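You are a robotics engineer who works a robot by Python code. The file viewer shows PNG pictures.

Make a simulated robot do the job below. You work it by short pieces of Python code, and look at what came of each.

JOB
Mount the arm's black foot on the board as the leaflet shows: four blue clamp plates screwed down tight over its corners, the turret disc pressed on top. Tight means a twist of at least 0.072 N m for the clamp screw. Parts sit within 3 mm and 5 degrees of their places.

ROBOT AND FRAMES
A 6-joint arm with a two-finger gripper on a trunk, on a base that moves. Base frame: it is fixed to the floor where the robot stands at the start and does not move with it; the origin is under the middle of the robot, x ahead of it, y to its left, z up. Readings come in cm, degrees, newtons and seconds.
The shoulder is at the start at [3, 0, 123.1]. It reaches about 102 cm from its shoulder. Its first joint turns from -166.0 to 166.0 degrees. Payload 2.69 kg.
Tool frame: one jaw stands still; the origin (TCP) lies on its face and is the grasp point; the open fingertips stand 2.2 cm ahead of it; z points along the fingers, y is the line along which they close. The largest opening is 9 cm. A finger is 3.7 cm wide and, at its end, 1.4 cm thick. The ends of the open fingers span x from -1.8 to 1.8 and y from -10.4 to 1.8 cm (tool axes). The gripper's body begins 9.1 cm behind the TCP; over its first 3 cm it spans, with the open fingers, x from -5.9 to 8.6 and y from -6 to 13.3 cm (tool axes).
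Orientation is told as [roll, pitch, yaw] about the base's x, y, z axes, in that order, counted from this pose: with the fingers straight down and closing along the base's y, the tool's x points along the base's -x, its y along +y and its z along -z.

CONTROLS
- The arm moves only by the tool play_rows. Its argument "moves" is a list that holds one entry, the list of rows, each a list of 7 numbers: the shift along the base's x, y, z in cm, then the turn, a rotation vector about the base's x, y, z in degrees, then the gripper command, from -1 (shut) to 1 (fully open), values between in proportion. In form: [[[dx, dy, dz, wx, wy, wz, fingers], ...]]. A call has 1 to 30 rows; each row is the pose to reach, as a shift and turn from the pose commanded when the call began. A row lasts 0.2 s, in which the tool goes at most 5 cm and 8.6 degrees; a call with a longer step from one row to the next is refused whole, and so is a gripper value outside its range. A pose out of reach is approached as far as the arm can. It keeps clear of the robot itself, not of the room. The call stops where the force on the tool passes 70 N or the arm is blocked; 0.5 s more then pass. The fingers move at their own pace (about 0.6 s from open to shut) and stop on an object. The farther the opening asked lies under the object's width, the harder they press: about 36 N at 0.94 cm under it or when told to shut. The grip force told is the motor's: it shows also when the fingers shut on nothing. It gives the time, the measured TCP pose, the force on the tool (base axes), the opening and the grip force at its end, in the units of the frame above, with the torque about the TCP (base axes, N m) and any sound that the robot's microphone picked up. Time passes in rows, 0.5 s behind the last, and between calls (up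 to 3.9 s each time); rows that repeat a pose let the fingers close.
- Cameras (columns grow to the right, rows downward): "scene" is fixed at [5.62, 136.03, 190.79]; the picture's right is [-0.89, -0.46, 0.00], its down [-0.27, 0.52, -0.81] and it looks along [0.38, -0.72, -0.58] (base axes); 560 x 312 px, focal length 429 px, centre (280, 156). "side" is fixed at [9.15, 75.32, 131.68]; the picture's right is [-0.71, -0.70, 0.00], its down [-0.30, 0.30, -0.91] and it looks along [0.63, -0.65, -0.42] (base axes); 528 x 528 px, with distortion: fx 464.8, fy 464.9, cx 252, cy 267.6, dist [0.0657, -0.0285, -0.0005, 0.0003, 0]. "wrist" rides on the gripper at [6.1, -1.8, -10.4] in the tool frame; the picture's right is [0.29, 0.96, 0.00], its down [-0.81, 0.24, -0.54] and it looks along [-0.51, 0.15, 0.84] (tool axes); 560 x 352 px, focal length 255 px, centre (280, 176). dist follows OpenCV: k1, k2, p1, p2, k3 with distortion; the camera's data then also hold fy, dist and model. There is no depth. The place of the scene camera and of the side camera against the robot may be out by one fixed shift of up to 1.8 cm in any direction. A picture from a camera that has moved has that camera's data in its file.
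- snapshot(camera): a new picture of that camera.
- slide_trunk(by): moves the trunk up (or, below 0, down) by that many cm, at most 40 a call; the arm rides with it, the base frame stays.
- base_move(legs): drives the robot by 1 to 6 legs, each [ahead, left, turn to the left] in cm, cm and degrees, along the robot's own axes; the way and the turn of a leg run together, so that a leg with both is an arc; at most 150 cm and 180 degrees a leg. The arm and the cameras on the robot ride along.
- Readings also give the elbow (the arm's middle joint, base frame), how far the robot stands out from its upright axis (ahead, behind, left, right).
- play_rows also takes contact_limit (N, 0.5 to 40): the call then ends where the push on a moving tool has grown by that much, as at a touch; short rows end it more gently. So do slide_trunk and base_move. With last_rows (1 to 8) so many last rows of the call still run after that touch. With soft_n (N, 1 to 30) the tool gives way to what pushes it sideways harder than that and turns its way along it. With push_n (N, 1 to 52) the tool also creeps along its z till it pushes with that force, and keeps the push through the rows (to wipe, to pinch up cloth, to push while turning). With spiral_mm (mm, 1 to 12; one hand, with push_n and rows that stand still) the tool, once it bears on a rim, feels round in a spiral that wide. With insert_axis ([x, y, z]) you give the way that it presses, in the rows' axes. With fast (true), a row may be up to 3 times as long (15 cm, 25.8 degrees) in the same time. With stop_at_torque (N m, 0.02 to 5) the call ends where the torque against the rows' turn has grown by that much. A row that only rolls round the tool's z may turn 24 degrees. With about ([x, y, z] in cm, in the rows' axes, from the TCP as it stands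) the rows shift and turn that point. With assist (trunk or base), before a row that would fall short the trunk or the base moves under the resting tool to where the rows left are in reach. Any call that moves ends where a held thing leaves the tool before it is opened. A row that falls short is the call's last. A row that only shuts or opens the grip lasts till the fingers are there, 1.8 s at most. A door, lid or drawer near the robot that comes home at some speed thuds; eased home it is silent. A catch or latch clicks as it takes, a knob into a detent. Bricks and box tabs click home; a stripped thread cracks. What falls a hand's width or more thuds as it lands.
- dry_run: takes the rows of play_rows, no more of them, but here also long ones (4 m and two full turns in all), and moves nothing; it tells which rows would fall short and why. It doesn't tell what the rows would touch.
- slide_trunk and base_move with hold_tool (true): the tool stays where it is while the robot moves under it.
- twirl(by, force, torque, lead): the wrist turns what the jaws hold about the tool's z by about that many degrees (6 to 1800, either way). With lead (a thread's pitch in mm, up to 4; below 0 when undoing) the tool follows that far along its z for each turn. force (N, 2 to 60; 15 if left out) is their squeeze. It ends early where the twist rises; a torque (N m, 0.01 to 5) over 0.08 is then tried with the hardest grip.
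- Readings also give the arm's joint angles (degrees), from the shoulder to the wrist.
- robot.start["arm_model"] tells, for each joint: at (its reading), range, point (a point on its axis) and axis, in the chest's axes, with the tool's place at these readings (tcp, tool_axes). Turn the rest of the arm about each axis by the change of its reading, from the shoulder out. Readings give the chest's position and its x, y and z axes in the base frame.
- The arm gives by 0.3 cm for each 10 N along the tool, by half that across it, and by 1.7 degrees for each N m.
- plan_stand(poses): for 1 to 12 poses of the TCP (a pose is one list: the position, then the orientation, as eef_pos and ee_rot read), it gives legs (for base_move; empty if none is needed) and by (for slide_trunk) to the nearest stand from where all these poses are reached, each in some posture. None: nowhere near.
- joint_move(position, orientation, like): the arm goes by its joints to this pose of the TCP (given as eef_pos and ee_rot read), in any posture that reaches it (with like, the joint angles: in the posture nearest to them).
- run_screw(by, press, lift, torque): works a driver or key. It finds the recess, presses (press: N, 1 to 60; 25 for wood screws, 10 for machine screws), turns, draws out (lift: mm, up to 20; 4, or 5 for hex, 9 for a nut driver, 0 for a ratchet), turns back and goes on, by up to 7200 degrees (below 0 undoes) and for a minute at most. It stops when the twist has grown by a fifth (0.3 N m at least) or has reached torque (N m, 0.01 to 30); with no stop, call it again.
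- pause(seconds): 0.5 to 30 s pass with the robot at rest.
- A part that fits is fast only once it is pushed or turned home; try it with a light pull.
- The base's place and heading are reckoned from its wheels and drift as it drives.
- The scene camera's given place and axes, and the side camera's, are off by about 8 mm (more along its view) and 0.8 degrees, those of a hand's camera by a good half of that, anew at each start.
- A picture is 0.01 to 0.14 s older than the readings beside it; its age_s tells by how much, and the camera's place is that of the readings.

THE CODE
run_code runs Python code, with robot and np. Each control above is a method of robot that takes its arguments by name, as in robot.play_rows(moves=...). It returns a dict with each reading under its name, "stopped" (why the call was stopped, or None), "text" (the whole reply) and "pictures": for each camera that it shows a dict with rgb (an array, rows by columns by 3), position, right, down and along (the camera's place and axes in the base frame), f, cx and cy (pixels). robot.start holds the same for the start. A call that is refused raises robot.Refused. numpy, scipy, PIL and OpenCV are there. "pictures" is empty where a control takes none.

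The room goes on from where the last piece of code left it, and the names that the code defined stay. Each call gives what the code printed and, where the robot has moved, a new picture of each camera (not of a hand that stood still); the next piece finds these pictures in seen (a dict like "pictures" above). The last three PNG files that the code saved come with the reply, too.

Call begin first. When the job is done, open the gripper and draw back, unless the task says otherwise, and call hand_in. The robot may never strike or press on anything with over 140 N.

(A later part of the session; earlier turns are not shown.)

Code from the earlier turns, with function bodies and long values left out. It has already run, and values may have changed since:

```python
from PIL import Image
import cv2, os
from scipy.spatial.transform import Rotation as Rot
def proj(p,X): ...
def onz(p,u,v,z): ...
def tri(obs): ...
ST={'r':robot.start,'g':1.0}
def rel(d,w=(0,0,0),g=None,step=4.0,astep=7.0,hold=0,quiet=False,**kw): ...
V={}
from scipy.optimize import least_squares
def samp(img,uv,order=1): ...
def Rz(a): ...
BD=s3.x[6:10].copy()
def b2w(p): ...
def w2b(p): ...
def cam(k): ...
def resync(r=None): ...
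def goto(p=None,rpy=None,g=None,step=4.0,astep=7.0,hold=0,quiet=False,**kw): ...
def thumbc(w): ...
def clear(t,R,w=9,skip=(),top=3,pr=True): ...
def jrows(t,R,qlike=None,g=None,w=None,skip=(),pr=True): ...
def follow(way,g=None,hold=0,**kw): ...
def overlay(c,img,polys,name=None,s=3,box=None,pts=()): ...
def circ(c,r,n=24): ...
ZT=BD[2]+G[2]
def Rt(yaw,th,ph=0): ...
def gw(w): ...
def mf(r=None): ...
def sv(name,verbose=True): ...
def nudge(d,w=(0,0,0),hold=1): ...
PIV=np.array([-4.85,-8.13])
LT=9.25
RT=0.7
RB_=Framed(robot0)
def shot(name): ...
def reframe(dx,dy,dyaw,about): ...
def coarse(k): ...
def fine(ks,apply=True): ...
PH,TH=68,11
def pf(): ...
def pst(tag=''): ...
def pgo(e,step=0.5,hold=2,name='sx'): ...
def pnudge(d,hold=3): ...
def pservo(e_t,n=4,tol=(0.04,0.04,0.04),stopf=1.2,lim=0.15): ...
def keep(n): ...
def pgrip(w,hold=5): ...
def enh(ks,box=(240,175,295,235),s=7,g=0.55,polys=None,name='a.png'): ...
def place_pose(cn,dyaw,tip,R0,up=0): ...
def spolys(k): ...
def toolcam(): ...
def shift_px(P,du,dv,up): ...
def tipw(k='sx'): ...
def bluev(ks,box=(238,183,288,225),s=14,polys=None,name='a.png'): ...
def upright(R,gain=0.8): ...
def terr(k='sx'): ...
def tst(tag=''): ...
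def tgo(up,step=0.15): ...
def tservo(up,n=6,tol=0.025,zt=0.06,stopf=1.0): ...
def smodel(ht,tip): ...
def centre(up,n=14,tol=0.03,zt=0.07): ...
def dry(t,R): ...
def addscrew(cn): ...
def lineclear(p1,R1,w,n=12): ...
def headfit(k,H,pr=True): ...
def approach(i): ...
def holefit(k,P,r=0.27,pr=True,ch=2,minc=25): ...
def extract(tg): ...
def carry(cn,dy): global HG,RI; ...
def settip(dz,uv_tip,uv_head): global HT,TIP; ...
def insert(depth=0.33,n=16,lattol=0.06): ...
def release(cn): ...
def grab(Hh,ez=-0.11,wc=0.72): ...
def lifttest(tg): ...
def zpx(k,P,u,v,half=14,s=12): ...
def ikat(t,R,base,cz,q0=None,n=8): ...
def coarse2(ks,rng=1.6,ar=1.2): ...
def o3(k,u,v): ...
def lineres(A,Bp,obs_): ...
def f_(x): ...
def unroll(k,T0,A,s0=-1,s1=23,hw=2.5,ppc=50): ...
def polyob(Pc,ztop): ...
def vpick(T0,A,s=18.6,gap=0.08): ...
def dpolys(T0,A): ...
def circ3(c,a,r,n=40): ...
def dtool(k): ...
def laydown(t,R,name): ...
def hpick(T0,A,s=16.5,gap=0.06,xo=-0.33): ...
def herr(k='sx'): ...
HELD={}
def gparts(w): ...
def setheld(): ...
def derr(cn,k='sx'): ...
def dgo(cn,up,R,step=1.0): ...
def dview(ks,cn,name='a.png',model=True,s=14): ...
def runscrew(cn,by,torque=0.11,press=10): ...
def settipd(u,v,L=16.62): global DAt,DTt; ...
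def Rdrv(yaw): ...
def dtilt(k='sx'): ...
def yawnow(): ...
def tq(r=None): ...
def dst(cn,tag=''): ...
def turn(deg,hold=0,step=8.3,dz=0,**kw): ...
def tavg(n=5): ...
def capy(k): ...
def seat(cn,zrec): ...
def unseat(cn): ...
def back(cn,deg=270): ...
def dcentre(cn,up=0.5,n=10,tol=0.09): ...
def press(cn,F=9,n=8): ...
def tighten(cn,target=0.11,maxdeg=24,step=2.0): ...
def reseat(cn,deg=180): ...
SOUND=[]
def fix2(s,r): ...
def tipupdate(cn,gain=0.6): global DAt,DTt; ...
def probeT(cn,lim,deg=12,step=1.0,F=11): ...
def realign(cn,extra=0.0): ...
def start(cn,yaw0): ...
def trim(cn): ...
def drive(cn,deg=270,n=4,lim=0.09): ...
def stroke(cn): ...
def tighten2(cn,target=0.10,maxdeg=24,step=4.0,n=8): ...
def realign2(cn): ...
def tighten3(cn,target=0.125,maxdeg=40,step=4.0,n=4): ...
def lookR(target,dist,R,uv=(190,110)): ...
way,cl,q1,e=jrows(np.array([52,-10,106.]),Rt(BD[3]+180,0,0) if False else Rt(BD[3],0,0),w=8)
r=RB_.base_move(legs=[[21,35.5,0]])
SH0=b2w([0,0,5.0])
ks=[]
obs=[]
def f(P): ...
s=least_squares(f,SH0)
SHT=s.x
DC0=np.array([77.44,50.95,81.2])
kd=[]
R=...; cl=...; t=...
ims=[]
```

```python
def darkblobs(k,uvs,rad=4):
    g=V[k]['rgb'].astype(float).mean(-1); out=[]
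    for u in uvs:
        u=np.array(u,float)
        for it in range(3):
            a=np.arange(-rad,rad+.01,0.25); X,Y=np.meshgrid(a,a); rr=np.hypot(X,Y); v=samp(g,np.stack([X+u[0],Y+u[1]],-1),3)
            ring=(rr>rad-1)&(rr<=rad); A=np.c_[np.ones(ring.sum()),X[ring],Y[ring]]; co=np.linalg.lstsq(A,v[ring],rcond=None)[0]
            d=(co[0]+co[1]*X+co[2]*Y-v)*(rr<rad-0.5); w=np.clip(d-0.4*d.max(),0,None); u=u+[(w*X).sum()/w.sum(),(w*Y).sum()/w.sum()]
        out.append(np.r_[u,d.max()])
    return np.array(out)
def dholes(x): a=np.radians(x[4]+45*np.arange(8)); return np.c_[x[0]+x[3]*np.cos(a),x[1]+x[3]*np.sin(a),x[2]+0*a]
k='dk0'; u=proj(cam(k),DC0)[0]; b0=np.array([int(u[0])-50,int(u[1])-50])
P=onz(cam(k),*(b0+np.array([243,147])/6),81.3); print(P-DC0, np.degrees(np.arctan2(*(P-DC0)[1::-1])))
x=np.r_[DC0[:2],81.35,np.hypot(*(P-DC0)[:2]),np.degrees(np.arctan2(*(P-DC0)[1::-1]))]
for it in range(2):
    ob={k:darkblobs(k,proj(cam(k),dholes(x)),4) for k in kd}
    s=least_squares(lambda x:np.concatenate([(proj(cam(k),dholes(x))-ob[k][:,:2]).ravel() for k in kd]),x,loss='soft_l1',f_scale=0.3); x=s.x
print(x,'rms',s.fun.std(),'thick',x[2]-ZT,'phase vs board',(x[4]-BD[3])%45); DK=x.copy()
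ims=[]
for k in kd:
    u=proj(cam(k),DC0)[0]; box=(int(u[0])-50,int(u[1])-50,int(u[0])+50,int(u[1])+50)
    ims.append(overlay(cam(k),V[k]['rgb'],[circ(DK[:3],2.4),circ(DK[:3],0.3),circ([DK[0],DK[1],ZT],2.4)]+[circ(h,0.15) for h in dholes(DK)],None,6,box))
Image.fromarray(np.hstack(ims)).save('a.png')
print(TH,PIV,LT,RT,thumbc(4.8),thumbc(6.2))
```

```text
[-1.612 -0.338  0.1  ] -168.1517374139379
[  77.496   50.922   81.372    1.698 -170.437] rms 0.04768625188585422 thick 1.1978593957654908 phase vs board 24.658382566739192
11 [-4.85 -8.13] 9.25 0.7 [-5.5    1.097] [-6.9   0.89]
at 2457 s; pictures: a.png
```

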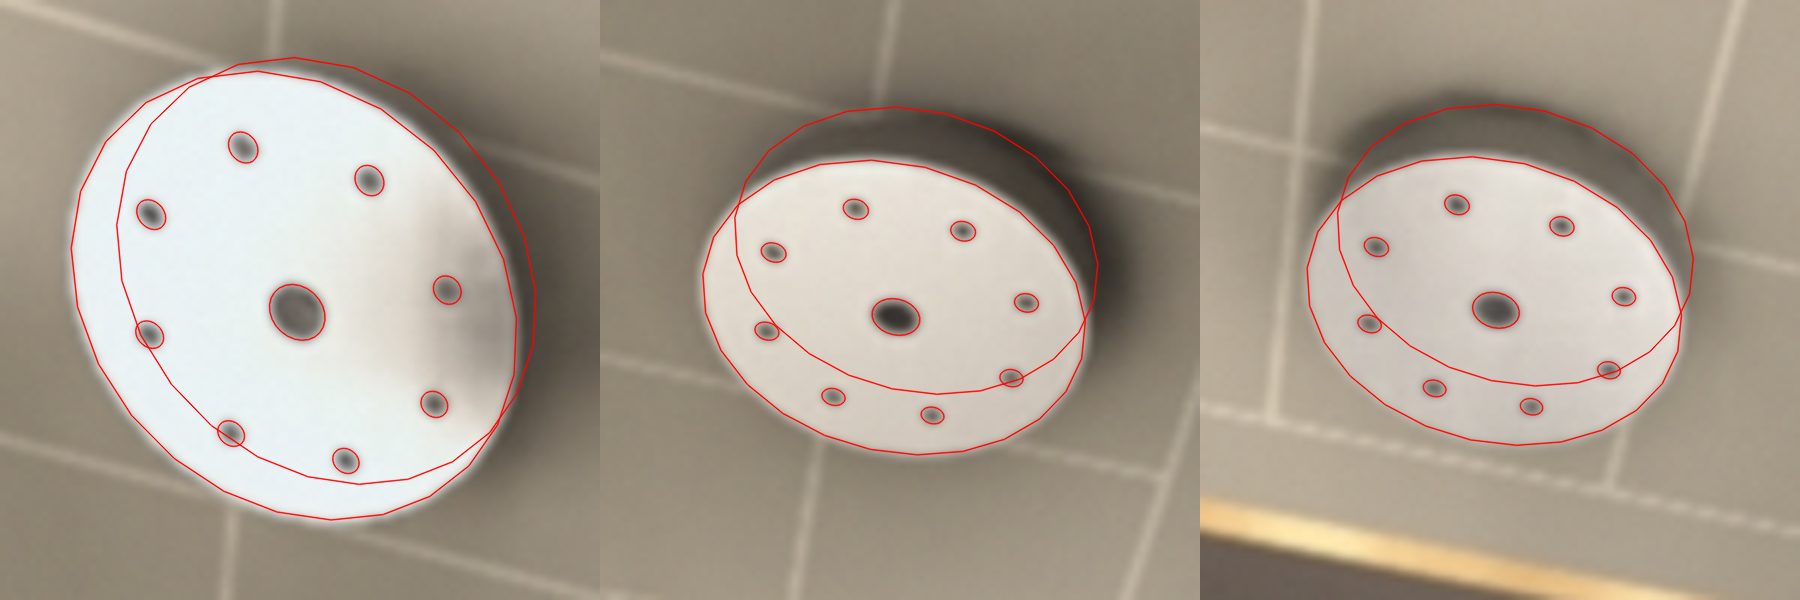

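```python
THD=5.0; YP=BD[3]+(DK[4]-BD[3])%45
def disc_grasp(gap=0.0,up=0.0,tipz=0.22,th=THD):
    R=Rt(YP,th); u=-(Rt(YP,0)[:,1])
    Q=np.array([0,0.03,2.25-(1.2-tipz)/np.cos(np.radians(th))])
    return np.r_[DK[:2],ZT+1.2+up]-u*(2.4+gap)-R@Q,R
t,R=disc_grasp(); print(t,YP); clear(t,R,4.8,top=4); clear(t,R,6.2,top=3)
for w in (4.8,5.5,6.2): print(w,'thumb centre height',(t+R@np.r_[0,thumbc(w)])[2]-ZT)
rel([0,0,4],quiet=True)
t,R=disc_grasp(0.3,4); assert lineclear(t,R,6.2)>2
goto(t,R,g=gw(6.2),step=2,hold=2,quiet=True); sv('dp0')
goto(*disc_grasp(0.3,1.5),step=0.7,hold=2,quiet=True); sv('dp1')
def discfit(k,x0):
    ob=darkblobs(k,proj(cam(k),dholes(x0)),4); ok=ob[:,2]>25
    s=least_squares(lambda d:(proj(cam(k),dholes(x0+[d[0],d[1],0,0,d[2]]))-ob[:,:2])[ok].ravel(),np.zeros(3),loss='soft_l1',f_scale=0.3); print('disc off',s.x.round(3),'n',ok.sum(),'rms',s.fun.std().round(2)); return x0+[s.x[0],s.x[1],0,0,s.x[2]]
discfit('dp0',DK); discfit('dp1',DK)
```

```text
[77.121 53.15  82.633] 9.563047319425616
clear [(0.19, 'thumb', 'table'), (0.22, 'fix', 'table'), (9.34, 'thumb', 'board'), (10.89, 'body', 'table')]
clear [(0.22, 'fix', 'table'), (0.27, 'thumb', 'table'), (8.2, 'thumb', 'board')]
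4.8 thumb centre height 0.886507839495593
5.5 thumb centre height 0.9013866059080442
6.2 thumb centre height 0.9708575807648998
bfit dp0 [ 0.081 -0.135 -0.01  -0.017  0.127 -0.023] n 0 66 mad 0.08 true-cmd [-0.154 -0.002  0.118] [-0.294  0.202 -0.136]
bfit dp1 [ 0.039 -0.1    0.109  0.026  0.109  0.008] n 0 52 mad 0.08 true-cmd [ 0.105  0.113 -0.092] [-0.294  0.149 -0.008]
disc off [-0.     0.    -0.086] n 7 rms 0.06
disc off [-0.004  0.002  0.008] n 8 rms 0.1
at 2462 s; pictures: scene, wrist, side
```

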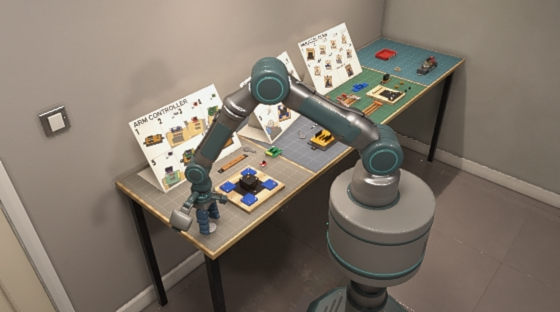

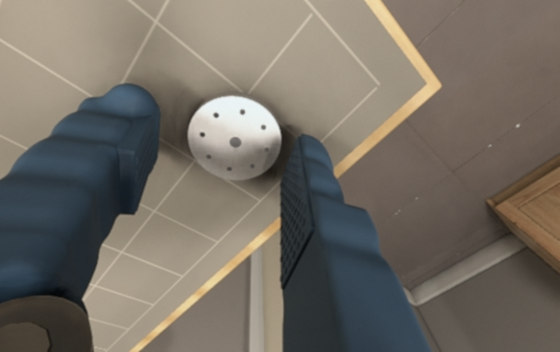

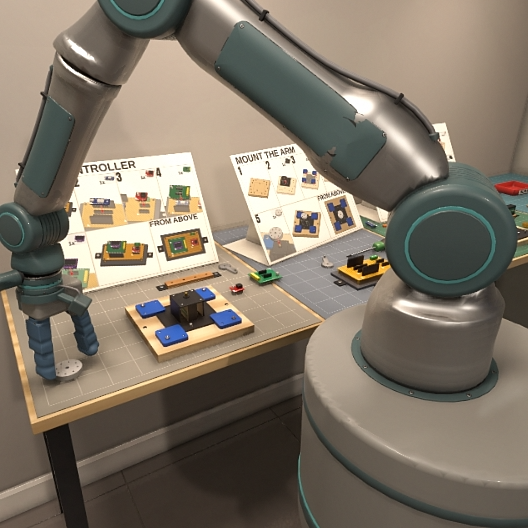

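```python
def servo(t,R,n=4,tol=0.05,k='sx',gain=0.7):
    for i in range(n):
        sv(k,False); e=t-V[k]['t']; a=Rot.from_matrix(R@V[k]['Rt'].T).as_rotvec(degrees=True)
        if abs(e).max()<tol and abs(a).max()<0.35: break
        nudge(gain*e,gain*a,hold=2)
    else: sv(k,False); e=t-V[k]['t']; a=Rot.from_matrix(R@V[k]['Rt'].T).as_rotvec(degrees=True)
    return e,a
r=goto(*disc_grasp(0.25,0.15),step=0.2,contact_limit=3,hold=1,quiet=True); assert not r['stopped']
t,R=disc_grasp(0.04,0.02); print(servo(t,R,4,0.07),mf())
for w in [5.6,5.2,4.8,4.3]:
    rel([0,0,0],g=gw(w),hold=2,quiet=True); print(w,ST['r']['grip_width'],ST['r']['grip_force'],mf())
sv('dg0',False); discfit('dg0',DK)
rel([0,0,0],g=gw(3.6),hold=3,quiet=True); print(ST['r']['grip_width'],ST['r']['grip_force'],mf())
rel([0,0,1.0],step=0.25,hold=2); sv('dg1')
```

```text
(array([ 0.036, -0.019,  0.004]), array([-0.242, -0.074, -0.011])) [-0.21 -0.15 -0.09]
5.6 5.6 0.1 [-0.04 -0.08  0.13]
5.2 5.2 0.0 [ 0.03 -0.02  0.03]
4.8 4.74 0.1 [-0.18  0.1   0.17]
4.3 4.57 11.1 [ 0.01  0.12 -0.45]
disc off [-0.014  0.204 -0.036] n 7 rms 0.12
4.5 34.1 [-0.38  0.13  0.59]
t 2473.6 pos [77.021, 53.315, 83.77] rot [5.1, -0.1, 9.583] F [-0.8, -0.3, -0.8] T [-0.02, 0.01, -0.02] w 4.5 gf 34.2 stop None
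   | mean force: [-0.08, -0.3, 0.04]
bfit dg1 [ 0.124 -0.141 -0.006  0.022  0.072 -0.002] n 0 47 mad 0.08 true-cmd [ 0.006 -0.057  0.066] [ 0.161 -0.391 -0.001]
at 2474 s; pictures: scene, wrist, side
```

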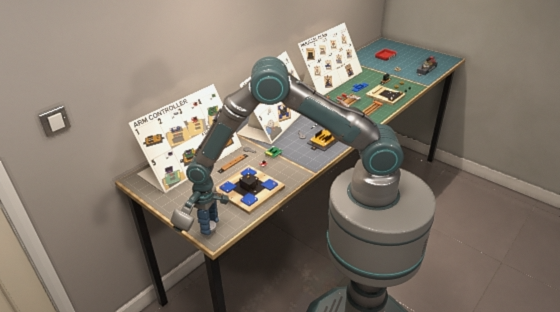

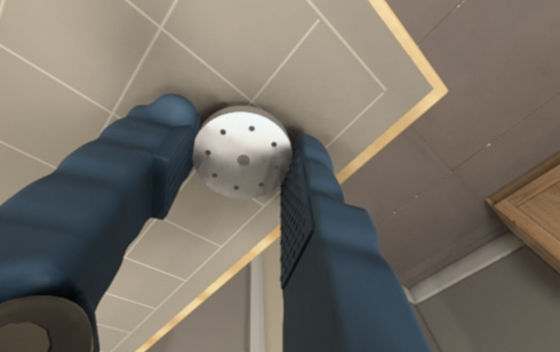

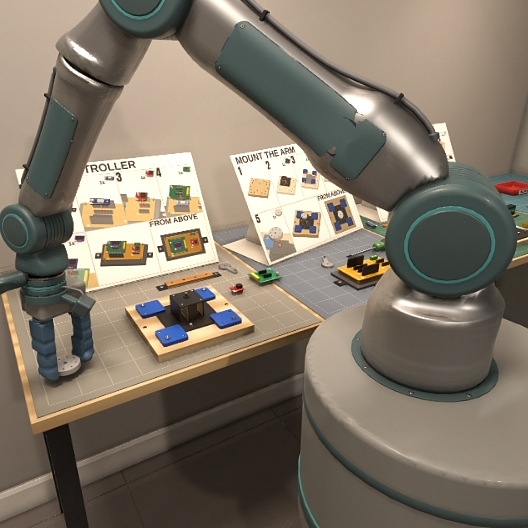

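```python
rel([0,0,8],step=1.5,hold=2,quiet=True); sv('dg2'); shot('dg3')
HL=np.c_[1.698*np.cos(np.radians(45*np.arange(8))),1.698*np.sin(np.radians(45*np.arange(8))),np.zeros(8)]
k='dg0'; P0=DK[:3]+[-0.014,0.204,0]
DKt=V[k]['Rt'].T@(P0-V[k]['t']); DKR=V[k]['Rt'].T@Rz(DK[4])
print(DKt)
def inhand(ks,t0,R0_,prior=3.0):
    c=toolcam(); 
    for it in range(2):
        obs=[darkblobs(k,proj(c,t0+HL@R0_.T),4) for k in ks]
        def f(d):
            P=t0+d[:3]+HL@(Rot.from_rotvec(d[3:],degrees=True).as_matrix()@R0_).T; u=proj(c,P)
            return np.r_[np.concatenate([((u-o[:,:2])[o[:,2]>18]).ravel()/0.1 for o in obs]),d[3:]/prior]
        s=least_squares(f,np.zeros(6),loss='soft_l1'); d=s.x
        t0=t0+d[:3]; R0_=Rot.from_rotvec(d[3:],degrees=True).as_matrix()@R0_
    print('in hand',t0.round(3),'normal',np.degrees(R0_[:2,2]).round(2),'rms px',(s.fun[:-3].std()*0.1).round(2),'n',[(o[:,2]>18).sum() for o in obs]); return t0,R0_
print('nominal normal',np.degrees(DKR[:2,2]))
for k in ('dg0','dg1','dg2','dg3'): inhand([k],DKt,DKR)
DKt,DKR=inhand(['dg1','dg2','dg3'],DKt,DKR)
c=toolcam(); n_=DKR[:,2]
Image.fromarray(overlay(c,V['dg2']['rgb'],[circ3(DKt,n_,2.4),circ3(DKt,n_,0.3),circ3(DKt-1.2*n_,n_,2.4)]+[circ3(h,n_,0.15) for h in DKt+HL@DKR.T],None,7,(170,85,320,215))).save('a.png')
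```

```text
bfit dg2 [ 0.028 -0.12   0.034  0.074  0.086 -0.025] n 0 63 mad 0.12 true-cmd [ 0.044  0.021 -0.008] [-0.255  0.388  0.036]
[-0.039 -2.269  1.093]
nominal normal [0.353 5.029]
in hand [-0.052 -2.261  1.115] normal [0.78 4.86] rms px 0.12 n [np.int64(8)]
in hand [-0.038 -2.23   1.09 ] normal [0.59 4.59] rms px 0.08 n [np.int64(7)]
in hand [-0.029 -2.232  1.069] normal [0.49 4.75] rms px 0.05 n [np.int64(8)]
in hand [-0.03  -2.232  1.071] normal [0.49 4.76] rms px 0.05 n [np.int64(8)]
in hand [-0.031 -2.232  1.074] normal [0.5  4.73] rms px 0.07 n [np.int64(7), np.int64(8), np.int64(8)]
at 2475 s; pictures: scene, wrist, side, a.png
```

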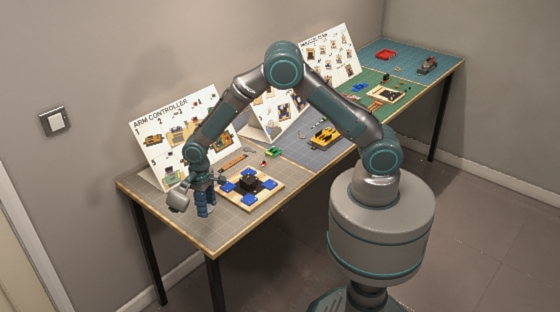

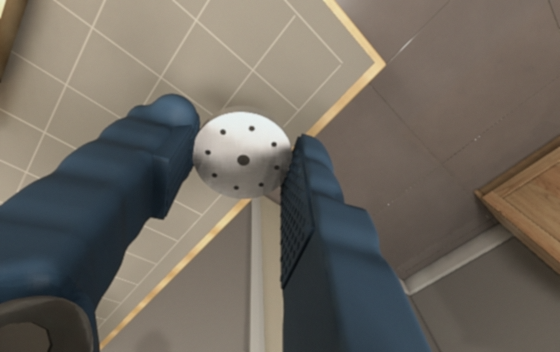

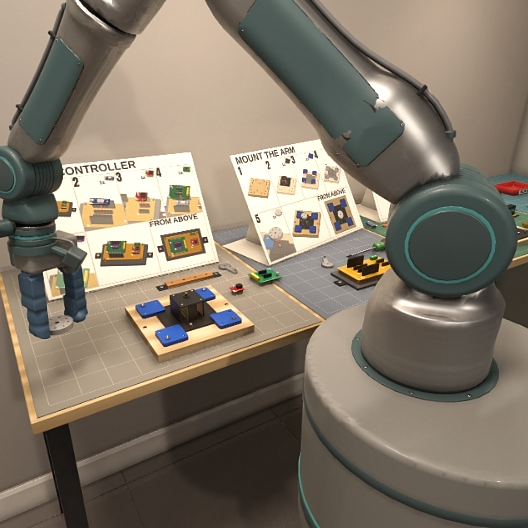

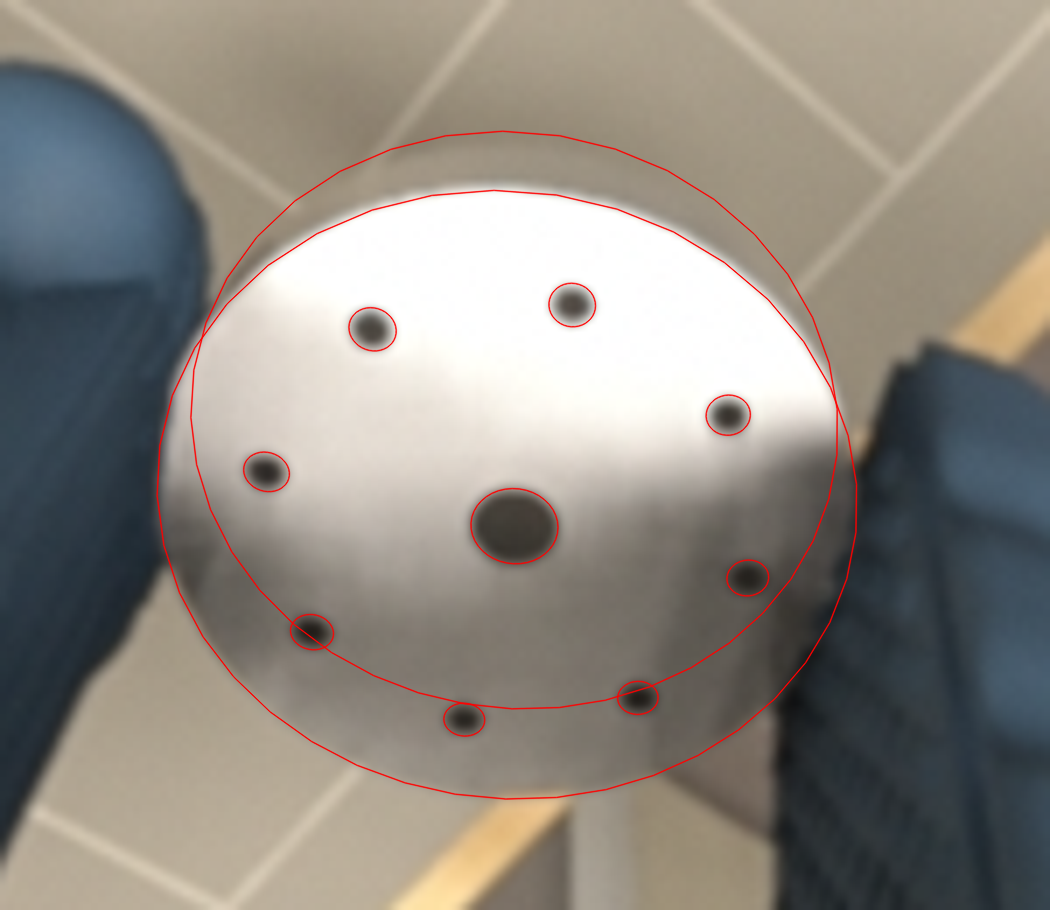

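```python
HELD['disc']=np.vstack([circ3(DKt,DKR[:,2],2.4),circ3(DKt-1.2*DKR[:,2],DKR[:,2],2.4),circ3(DKt-1.2*DKR[:,2],DKR[:,2],0.3)])
AD=DK[4]-(DK[4]-BD[3])%45
def dpose(up,d=(0,0)):
    R=Rz(AD)@DKR.T; return SHT+[d[0],d[1],1.2+up]-R@DKt,R
def dstate(k='sx'):
    P=V[k]['t']+V[k]['Rt']@DKt; Rd=V[k]['Rt']@DKR
    return (P-SHT-[0,0,1.2]),np.degrees(Rd[:2,2]),(np.degrees(np.arctan2(Rd[1,0],Rd[0,0]))-AD+180)%360-180
def dshow(tag=''):
    e,n,a=dstate(); print(tag,'disc-shaft',e.round(3),'tilt',n.round(1),'yaw %.1f'%a,'F',mf().round(1),'T',ST['r']['ft_torque'],'w',ST['r']['grip_width'],ST['r']['stopped'] or '')
t,R=dpose(3.5); print(lineclear(t,R,4.5)); clear(*dpose(-0.85),4.5,top=6)
rel([0,0,max(0,t[2]-ST['cp'][2])],quiet=True,step=2); assert lineclear(t,R,4.5)>2
goto(t,R,step=2.5,hold=2,quiet=True); sv('dq0')
goto(*dpose(1.5),step=0.7,hold=2,quiet=True); sv('dq1')
goto(*dpose(0.4),step=0.3,hold=2,quiet=True); print(servo(*dpose(0.4),n=5,tol=0.05)); dshow(); keep('dq2')
inhand(['dq2'],DKt,DKR)
ims=[]
for k in ('dq0','dq1','dq2'):
    ims.append(overlay(cam(k),V[k]['rgb'],[circ(SHT,0.3),circ(SHT-[0,0,0.8],0.3),circ(V[k]['t']+V[k]['Rt']@DKt,0.3)],None,4,(175,50,315,210)))
Image.fromarray(np.hstack(ims)).save('a.png')
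```

```text
3.47
clear [(-0.22, 'disc', 'shaft'), (0.16, 'disc', 'foot'), (0.36, 'fix', 'foot'), (0.39, 'thumb', 'foot'), (1.91, 'fix', 'shaft'), (1.94, 'thumb', 'shaft')]
bfit dq0 [ 0.065 -0.098  0.017  0.043  0.065 -0.115] n 53 113 mad 0.15 true-cmd [-0.032 -0.007  0.078] [ 0.101 -0.018  0.244]
bfit dq1 [-0.004 -0.048  0.003  0.029  0.062 -0.001] n 52 112 mad 0.1 true-cmd [-0.025 -0.134  0.012] [ 0.141 -0.069  0.232]
(array([-0.008, -0.039,  0.029]), array([ 0.269,  0.049, -0.201]))
 disc-shaft [0.016 0.031 0.38 ] tilt [-0.   0.3] yaw 0.2 F [ 0.1  0.  -0.6] T [0.02, 0.0, -0.06] w 4.5 
in hand [-0.045 -2.216  1.102] normal [0.92 5.9 ] rms px 0.13 n [np.int64(8)]
at 2483 s; pictures: scene, wrist, side, a.png
```

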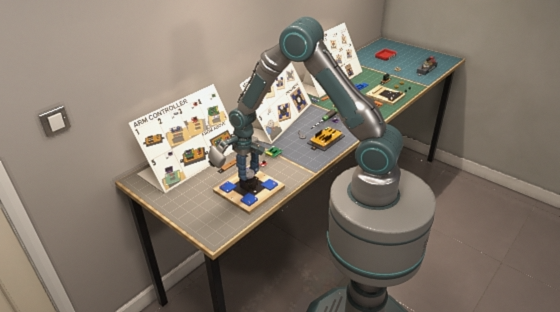

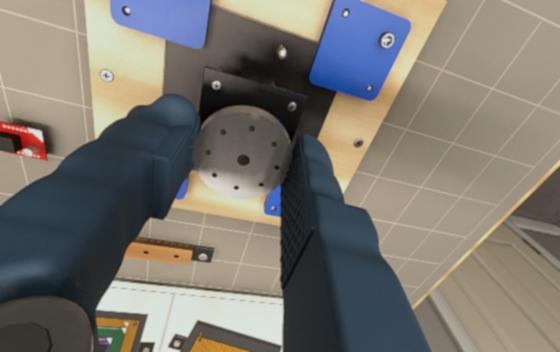

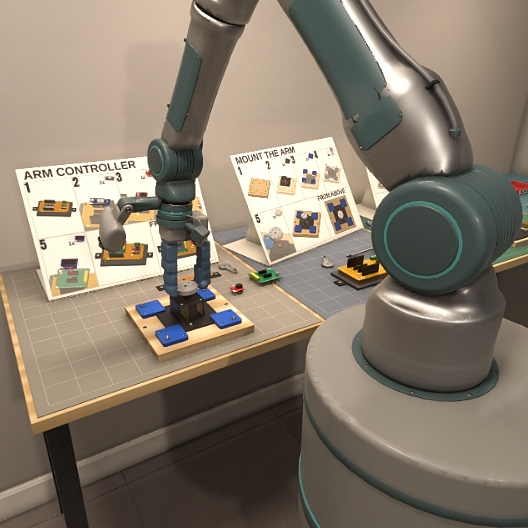

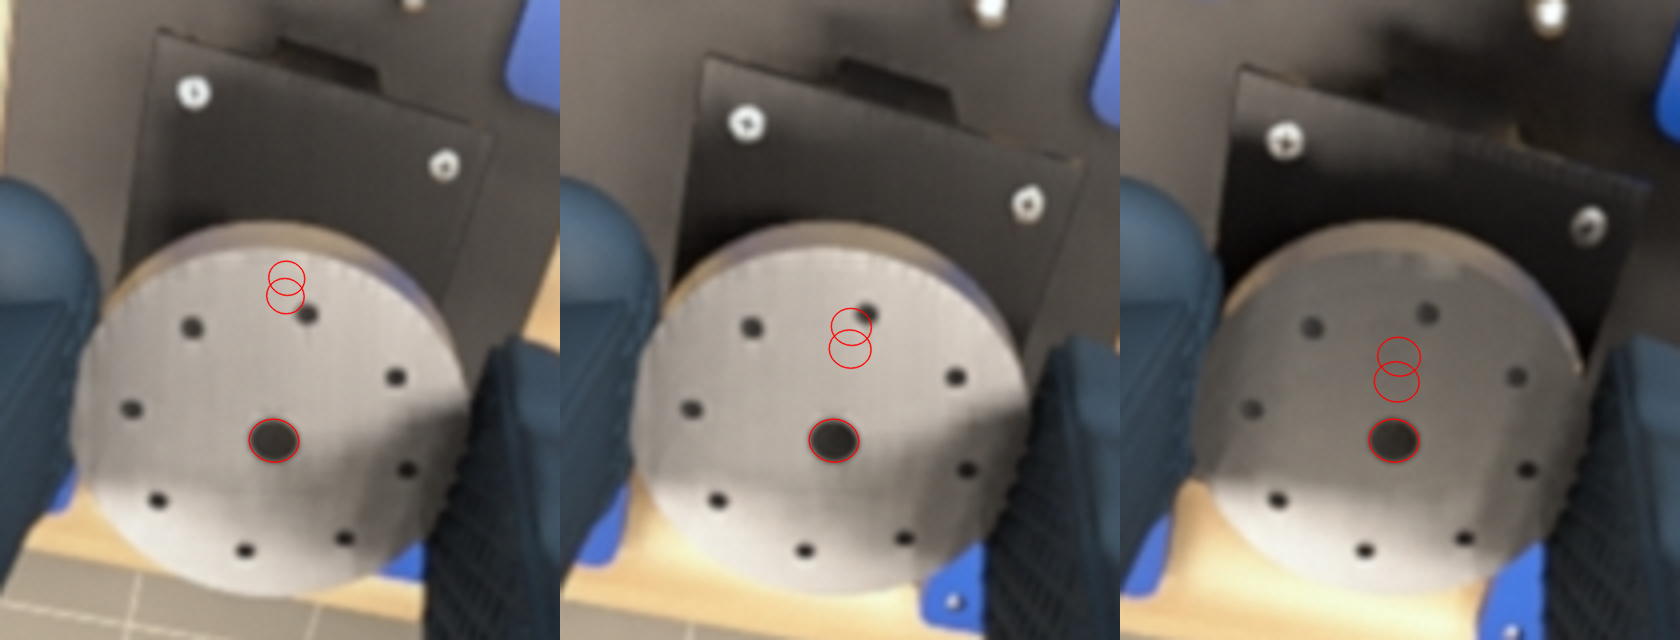

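```python
for i in range(14):
    e,n,a=dstate(); f=mf()
    if f[2]>6: break
    nudge([-0.5*e[0],-0.5*e[1],-0.1],hold=3); sv('sx',False); dshow(str(i))
print(SOUND)
```

```text
0 disc-shaft [-0.03   0.083  0.249] tilt [-0.   0.2] yaw 0.2 F [-0.  -0.1 -0.2] T [0.04, 0.02, 0.01] w 4.5 
1 disc-shaft [-0.112 -0.007  0.219] tilt [-0.   0.3] yaw 0.2 F [ 0.2 -0.2 -0.5] T [0.02, -0.02, 0.02] w 4.5 
2 disc-shaft [ 0.039 -0.049  0.102] tilt [-0.1  0.2] yaw 0.2 F [ 0.3 -0.1 -0.4] T [0.01, 0.02, -0.04] w 4.5 
3 disc-shaft [0.094 0.047 0.069] tilt [-0.   0.2] yaw 0.2 F [ 0.2  0.4 -0.8] T [0.0, 0.02, 0.0] w 4.5 
4 disc-shaft [-0.028  0.029 -0.028] tilt [-0.1  0.3] yaw 0.2 F [ 0.5 -0.2  0.4] T [-0.02, -0.03, 0.04] w 4.5 
5 disc-shaft [-0.005  0.024 -0.061] tilt [-0.1  0.4] yaw 0.2 F [ 1.5 -1.2  2.9] T [-0.1, 0.0, 0.04] w 4.5 
6 disc-shaft [-0.006 -0.013 -0.311] tilt [-0.   0.2] yaw 0.2 F [ 0.2  0.3 -0.7] T [0.04, -0.01, -0.01] w 4.5 
7 disc-shaft [ 0.008 -0.042 -0.441] tilt [-0.   0.2] yaw 0.2 F [ 0.3  0.9 -0.5] T [0.0, -0.03, 0.0] w 4.5 
8 disc-shaft [-0.011 -0.013 -0.467] tilt [-0.1  0.3] yaw 0.2 F [ 0.8 -0.6 -0.6] T [0.0, 0.01, -0.01] w 4.5 
9 disc-shaft [-0.01  -0.01  -0.468] tilt [-0.1  0.3] yaw 0.2 F [ 1.5 -0.5 -0.1] T [0.01, -0.03, 0.01] w 4.5 
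10 disc-shaft [-0.009 -0.005 -0.586] tilt [-0.1  0.3] yaw 0.2 F [ 1.6 -1.3 -0.2] T [-0.02, -0.03, 0.08] w 4.5 
11 disc-shaft [-0.008 -0.002 -0.7  ] tilt [-0.1  0.3] yaw 0.2 F [ 1.9 -1.6 -0.1] T [-0.03, -0.04, 0.0] w 4.5 
  **  heard: snap
12 disc-shaft [ 0.012 -0.015 -0.666] tilt [-0.1  0.3] yaw 0.3 F [ 1.4 -1.8  6.1] T [0.0, -0.02, 0.06] w 4.5 
[(2494.5, 'heard: snap')]
at 2495 s; pictures: scene, wrist, side
```

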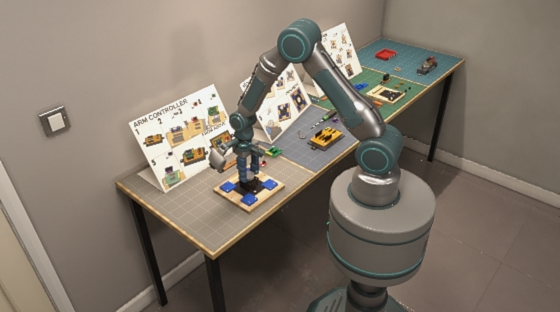

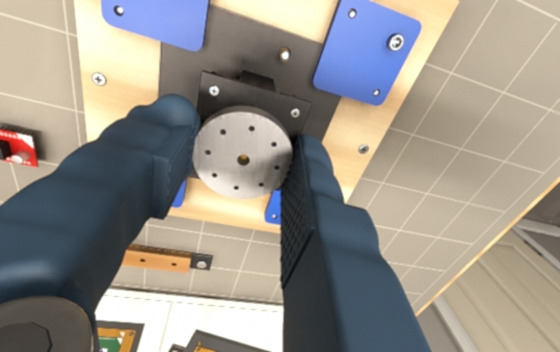

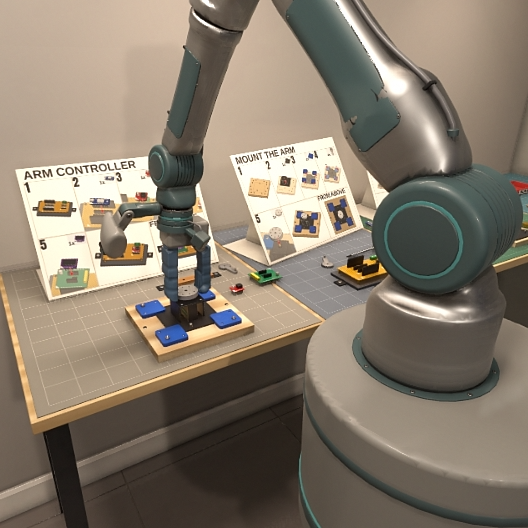

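```python
for i in range(8):
    f=mf()
    if f[2]>20: break
    nudge([0.02*f[0],0.02*f[1],-0.1],hold=3); sv('sx',False); dshow(str(i))
keep('dpr'); inhand(['dpr'],DKt,DKR)
print(SOUND)
```

```text
0 disc-shaft [ 0.012 -0.015 -0.666] tilt [-0.1  0.3] yaw 0.3 F [ 0.4 -1.4  8.7] T [-0.04, 0.01, 0.08] w 4.5 
1 disc-shaft [ 0.012 -0.014 -0.673] tilt [-0.1  0.4] yaw 0.3 F [-0.2 -1.  10.9] T [-0.12, 0.02, 0.02] w 4.5 
2 disc-shaft [ 0.011 -0.015 -0.681] tilt [-0.   0.6] yaw 0.2 F [-1.7  1.4 13.9] T [-0.21, 0.07, -0.02] w 4.5 
3 disc-shaft [ 0.017 -0.013 -0.696] tilt [0.1 0.9] yaw 0.1 F [-2.8 -1.5 16.3] T [-0.41, 0.07, -0.01] w 4.5 
4 disc-shaft [ 0.016 -0.015 -0.697] tilt [0.1 0.9] yaw 0.1 F [-2.5  1.4 19.4] T [-0.44, 0.15, -0.01] w 4.5 
5 disc-shaft [ 0.015 -0.015 -0.699] tilt [-0.  1.] yaw 0.2 F [-0.2  1.4 21.4] T [-0.41, 0.13, -0.02] w 4.5 
in hand [-0.045 -2.214  1.079] normal [0.88 5.33] rms px 0.13 n [np.int64(8)]
[(2494.5, 'heard: snap')]
at 2500 s; pictures: scene, wrist, side
```

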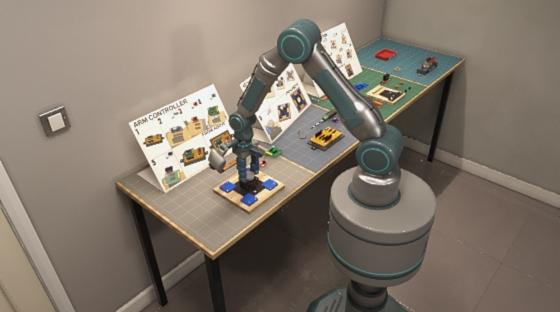

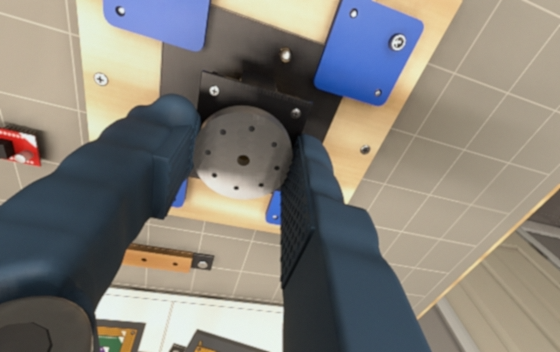

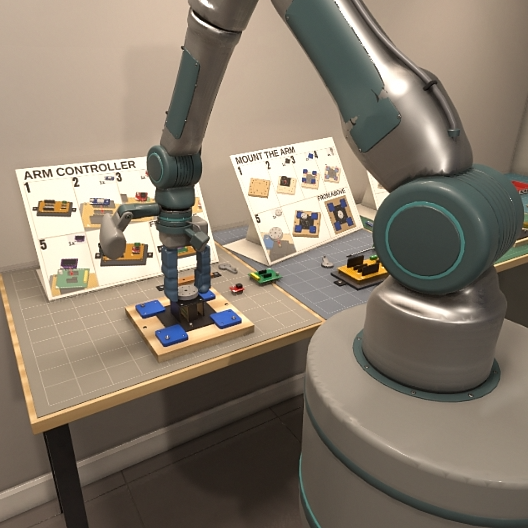

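```python
nudge([0,0,0.55],hold=3); sv('sx',False); dshow('relaxed')
ims=[];ims2=[]
for k in ks:
    u=proj(cam(k),SHT-[0,0,0.6])[0]; box=(int(u[0])-16,int(u[1])-16,int(u[0])+16,int(u[1])+16)
    im=V[k]['rgb'].astype(float); sub=im[box[1]:box[3],box[0]:box[2]]; m=np.median(sub); im=np.clip((im-0.45*m)/(1.0*m)*255,0,255).astype(np.uint8)
    ims.append(overlay(cam(k),im,[],None,14,box))
    ims2.append(overlay(cam(k),im,[circ(SHT,0.3),circ(SHT-[0,0,0.7],0.3),circ(SHT-[0,0,0.8],0.7)],None,14,box))
Image.fromarray(np.vstack([np.hstack(ims),np.hstack(ims2)])).save('a.png')
# housing top by its corner screws
for sx_,sy_ in ((1.75,2.05),(1.75,-2.05),(-2.5,2.05),(-2.5,-2.05)):
    o=[]
    for k in ks:
        P=b2w([sx_,sy_,4.3]); u=proj(cam(k),P)[0]
        if not(8<u[0]<280 and 8<u[1]<344): continue
        x0,y0=int(u[0])-7,int(u[1])-7; g=V[k]['rgb'][y0:y0+14,x0:x0+14].astype(float).min(-1); w=np.clip(g-(g.max()+np.median(g))/2,0,None)>0
        if g.max()-np.median(g)<50: continue
        yy,xx=np.mgrid[:14,:14]; o.append((cam(k),x0+0.5+xx[w].mean(),y0+0.5+yy[w].mean()))
    if len(o)>1: X,res=tri(o); print(w2b(X).round(2),res.round(2))
```

```text
relaxed disc-shaft [ 0.014 -0.018 -0.698] tilt [-0.1  0.9] yaw 0.2 F [2.3 1.  8.7] T [-0.42, 0.04, 0.05] w 4.5 
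[1.75 2.04 4.51] [0.07 0.06 0.01 0.01]
[ 1.74 -2.03  4.49] [0.1  0.05 0.15 0.06]
[-2.5   2.11  4.53] [0.12 0.12 0.04]
[-2.55 -1.99  4.37] [0.04 0.02 0.01 0.05]
at 2501 s; pictures: scene, wrist, side, a.png
```

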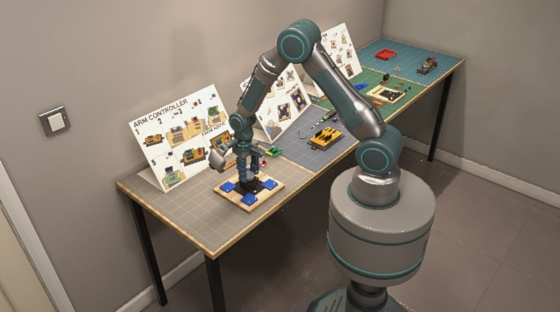

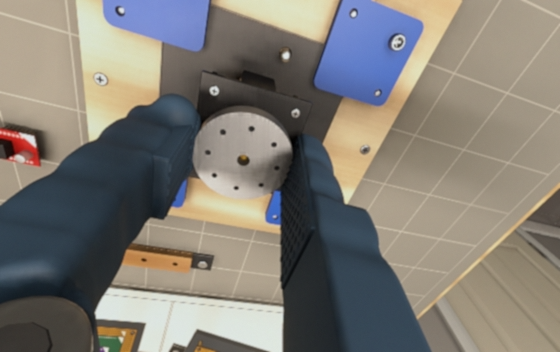

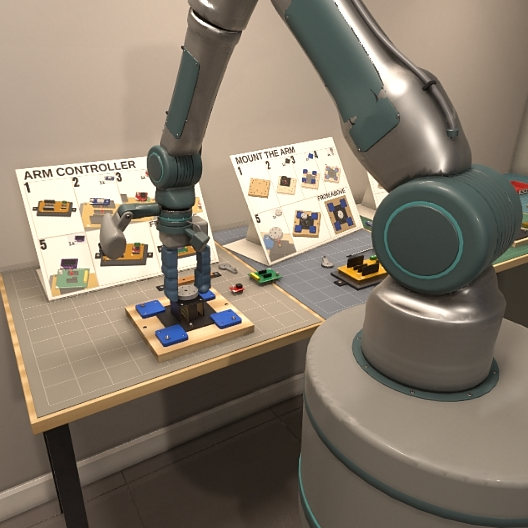

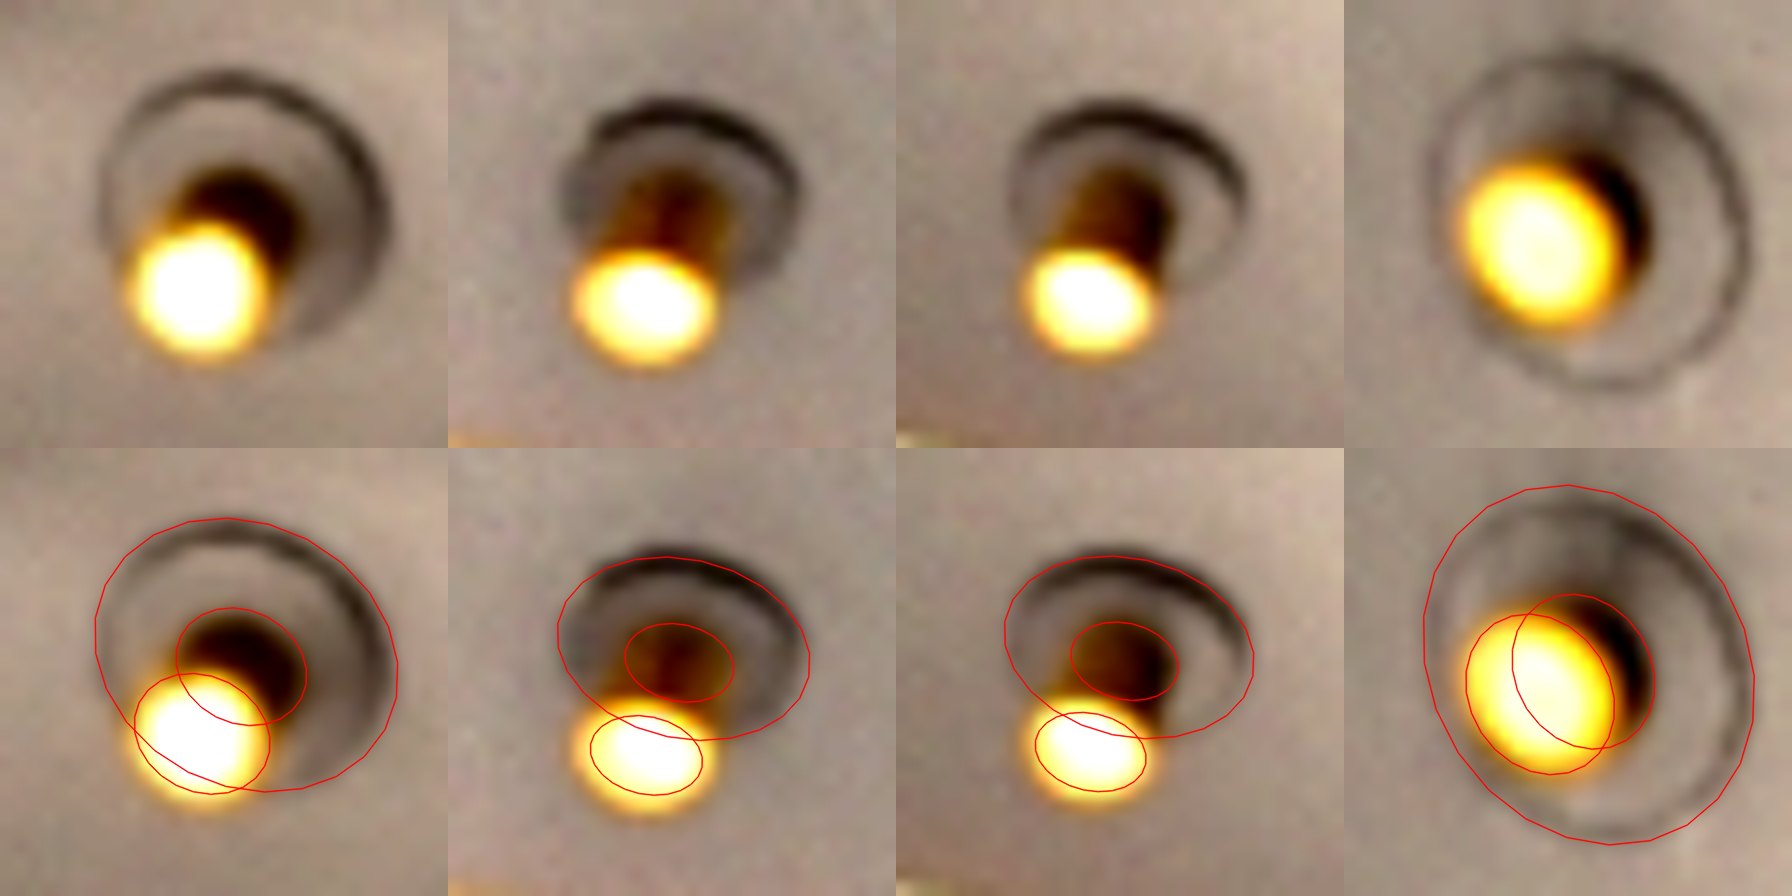

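```python
for i in range(10):
    f=mf()
    if f[2]<-2.8 or dstate()[0][2]>-0.5: break
    nudge([0.02*f[0],0.02*f[1],0.1 if f[2]>2 else 0.06],hold=3); sv('sx',False); dshow(str(i))
print(SOUND)
```

```text
0 disc-shaft [ 0.01  -0.022 -0.694] tilt [-0.1  0.8] yaw 0.2 F [3.4 0.  2.9] T [-0.34, 0.02, 0.02] w 4.5 
1 disc-shaft [ 0.013 -0.019 -0.697] tilt [-0.   0.9] yaw 0.2 F [ 1.9 -0.7  3.1] T [-0.37, 0.02, 0.05] w 4.5 
2 disc-shaft [ 0.009 -0.042 -0.682] tilt [-0.   0.7] yaw 0.2 F [ 0.8  1.  -1.3] T [-0.23, 0.01, -0.01] w 4.5 
3 disc-shaft [ 0.056 -0.055 -0.681] tilt [0.  0.7] yaw 0.1 F [-1.8  0.4 -2.1] T [-0.27, 0.0, -0.06] w 4.5 
4 disc-shaft [ 0.049 -0.045 -0.678] tilt [-0.   0.6] yaw 0.2 F [ 0.8 -0.7 -5.2] T [-0.21, 0.02, -0.02] w 4.5 
[(2494.5, 'heard: snap')]
at 2505 s; pictures: scene, wrist, side
```

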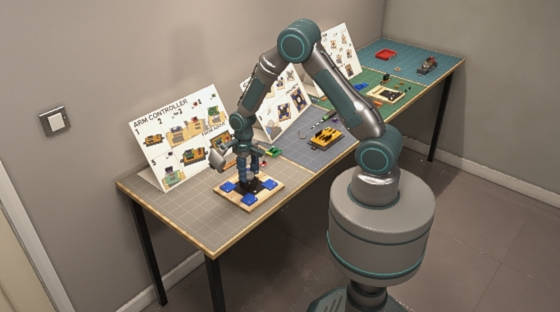

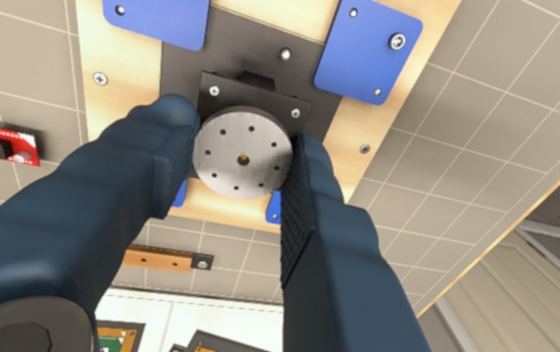

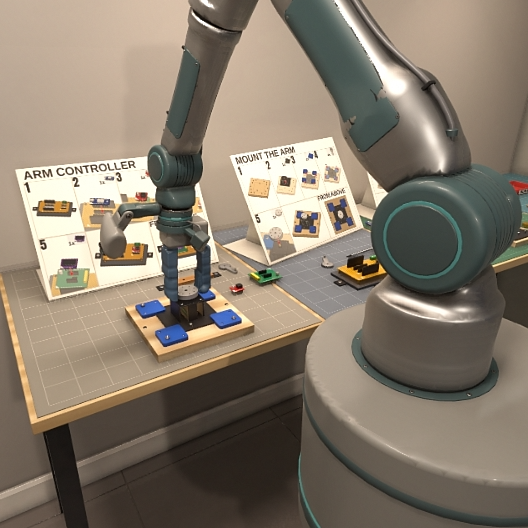

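```python
nudge([0,0,-0.2],hold=2); nudge([0,0,-0.2],hold=3); sv('sx',False); dshow('pressed')
nudge([0,0,0.028*max(mf()[2]-2,0)],hold=3); sv('sx',False); dshow('eased')
u=ST['cR']@[0,1,0]; u[2]=0
for w in (4.2,4.7,5.2): rel([0,0,0],g=gw(w),hold=2,quiet=True); print(w,ST['r']['grip_width'],mf())
rel(0.35*u+[0,0,0.1],g=gw(6.0),step=0.12,hold=2,quiet=True); print(mf())
rel([0,0,1.5],step=0.4,quiet=True); print(mf()); HELD.clear()
rel([0,0,4],g=gw(8),step=1.5,hold=2,quiet=True); sv('fin0')
x=np.r_[SHT[:2],SHT[2]+0.5,1.698,AD]
discfit('fin0',x); print(SOUND)
```

```text
pressed disc-shaft [ 0.044 -0.036 -0.695] tilt [0.  0.7] yaw 0.1 F [ 0.2 -0.2  5.6] T [-0.4, 0.15, 0.04] w 4.5 
eased disc-shaft [ 0.062 -0.024 -0.696] tilt [0.  0.7] yaw 0.0 F [-1.4 -1.1  3.5] T [-0.38, 0.12, -0.04] w 4.5 
4.2 4.55 [0.19 0.96 0.92]
4.7 4.7 [0.25 0.83 0.73]
5.2 5.21 [0.1  1.29 0.46]
[-0.09  0.14  0.65]
[ 1.  -0.6  0.3]
bfit fin0 [ 0.007 -0.109 -0.043  0.109  0.089 -0.062] n 68 111 mad 0.12 true-cmd [ 0.009  0.198 -0.105] [ 0.714 -0.142  0.043]
disc off [ 0.071 -0.086  0.144] n 8 rms 0.06
[(2494.5, 'heard: snap')]
at 2516 s; pictures: scene, wrist, side
```

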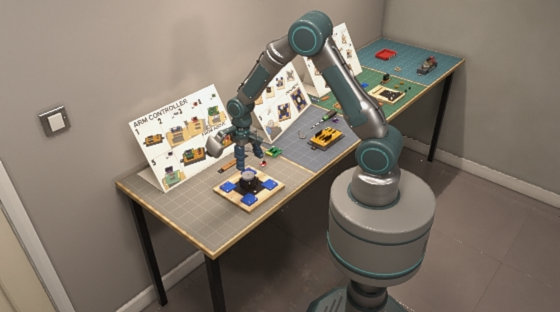

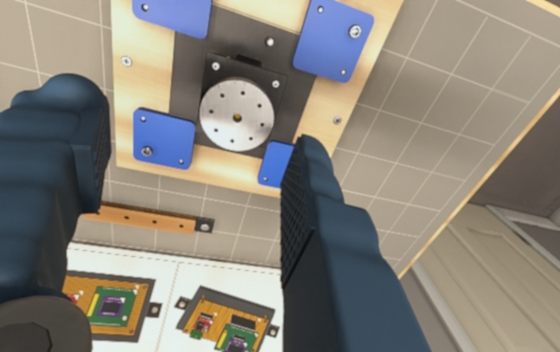

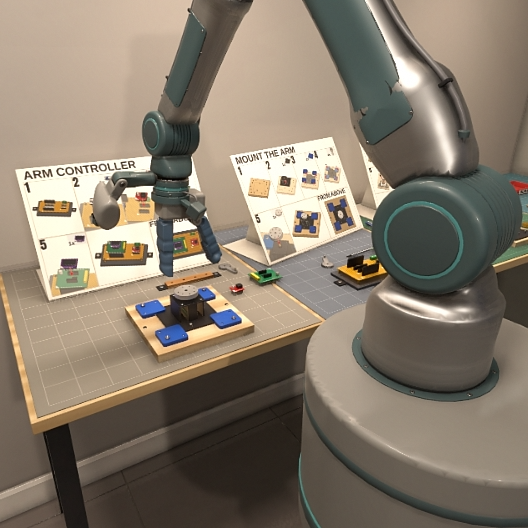

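```python
kf=[]
for i,(yaw,tg,dist,uv) in enumerate([(BD[3],[0,0,2],27,(195,130)),(BD[3]+90,[0,0,2],28,(195,230)),(BD[3],[0,0,2],30,(195,260)),(BD[3]-90,[0,0,2],28,(195,230))]):
    R=Rt(yaw,0,0); t=lookR(b2w(tg),dist,R,uv); t[2]=max(t[2],BD[2]+12.5)
    cl=lineclear(t,R,9); print(w2b(t).round(1),cl)
    if cl>3: goto(t,R,g=1,step=2.5,hold=2,quiet=True); sv('fi%d'%i); kf.append('fi%d'%i)
x0=np.r_[SHT[:2]+[0.07,-0.08],SHT[2]+0.5]
def DP(d): return x0+d[:3]+HL@(Rot.from_rotvec(d[3:],degrees=True).as_matrix()@Rz(AD)).T
ob={k:darkblobs(k,proj(cam(k),DP(np.zeros(6))),3) for k in kf+['fin0']}
s=least_squares(lambda d:np.concatenate([(proj(cam(k),DP(d))-o[:,:2])[o[:,2]>18].ravel() for k,o in ob.items()]),np.zeros(6),loss='soft_l1',f_scale=0.2)
print('disc top centre (board)',w2b(x0+s.x[:3]).round(2),'tilt/yaw',s.x[3:].round(2),'rms',s.fun.std().round(2))
Image.fromarray(np.vstack([np.hstack([cv2.resize(V[k]['rgb'][:,70:330],None,fx=2,fy=2,interpolation=cv2.INTER_CUBIC) for k in kf])])).save('a.png')
```

```text
[-5.4  7.5 16. ] 5.69
bfit fi0 [-0.034 -0.056  0.053  0.078  0.07  -0.093] n 74 62 mad 0.05 true-cmd [ 0.123 -0.027  0.013] [-0.081 -0.218 -0.009]
[ -5.2 -14.1  12.5] 7.56
bfit fi1 [ 0.013 -0.073  0.007 -0.089  0.127  0.004] n 53 52 mad 0.14 true-cmd [-0.241 -0.124 -0.034] [-0.229 -0.105  0.108]
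[-17.5   4.5  12.5] 8.43
bfit fi2 [ 0.164 -0.057  0.024  0.027  0.063 -0.034] n 49 24 mad 0.12 true-cmd [ 0.104  0.173 -0.141] [ 0.158 -0.254 -0.229]
[ 5.2 14.1 12.5] 8.22
bfit fi3 [ 0.02  -0.117 -0.069  0.113 -0.004 -0.097] n 50 107 mad 0.14 true-cmd [-0.113  0.077  0.075] [0.327 0.136 0.357]
disc top centre (board) [ 0.03 -0.03  5.85] tilt/yaw [0.08 0.02 0.19] rms 0.09
at 2526 s; pictures: scene, wrist, side
```

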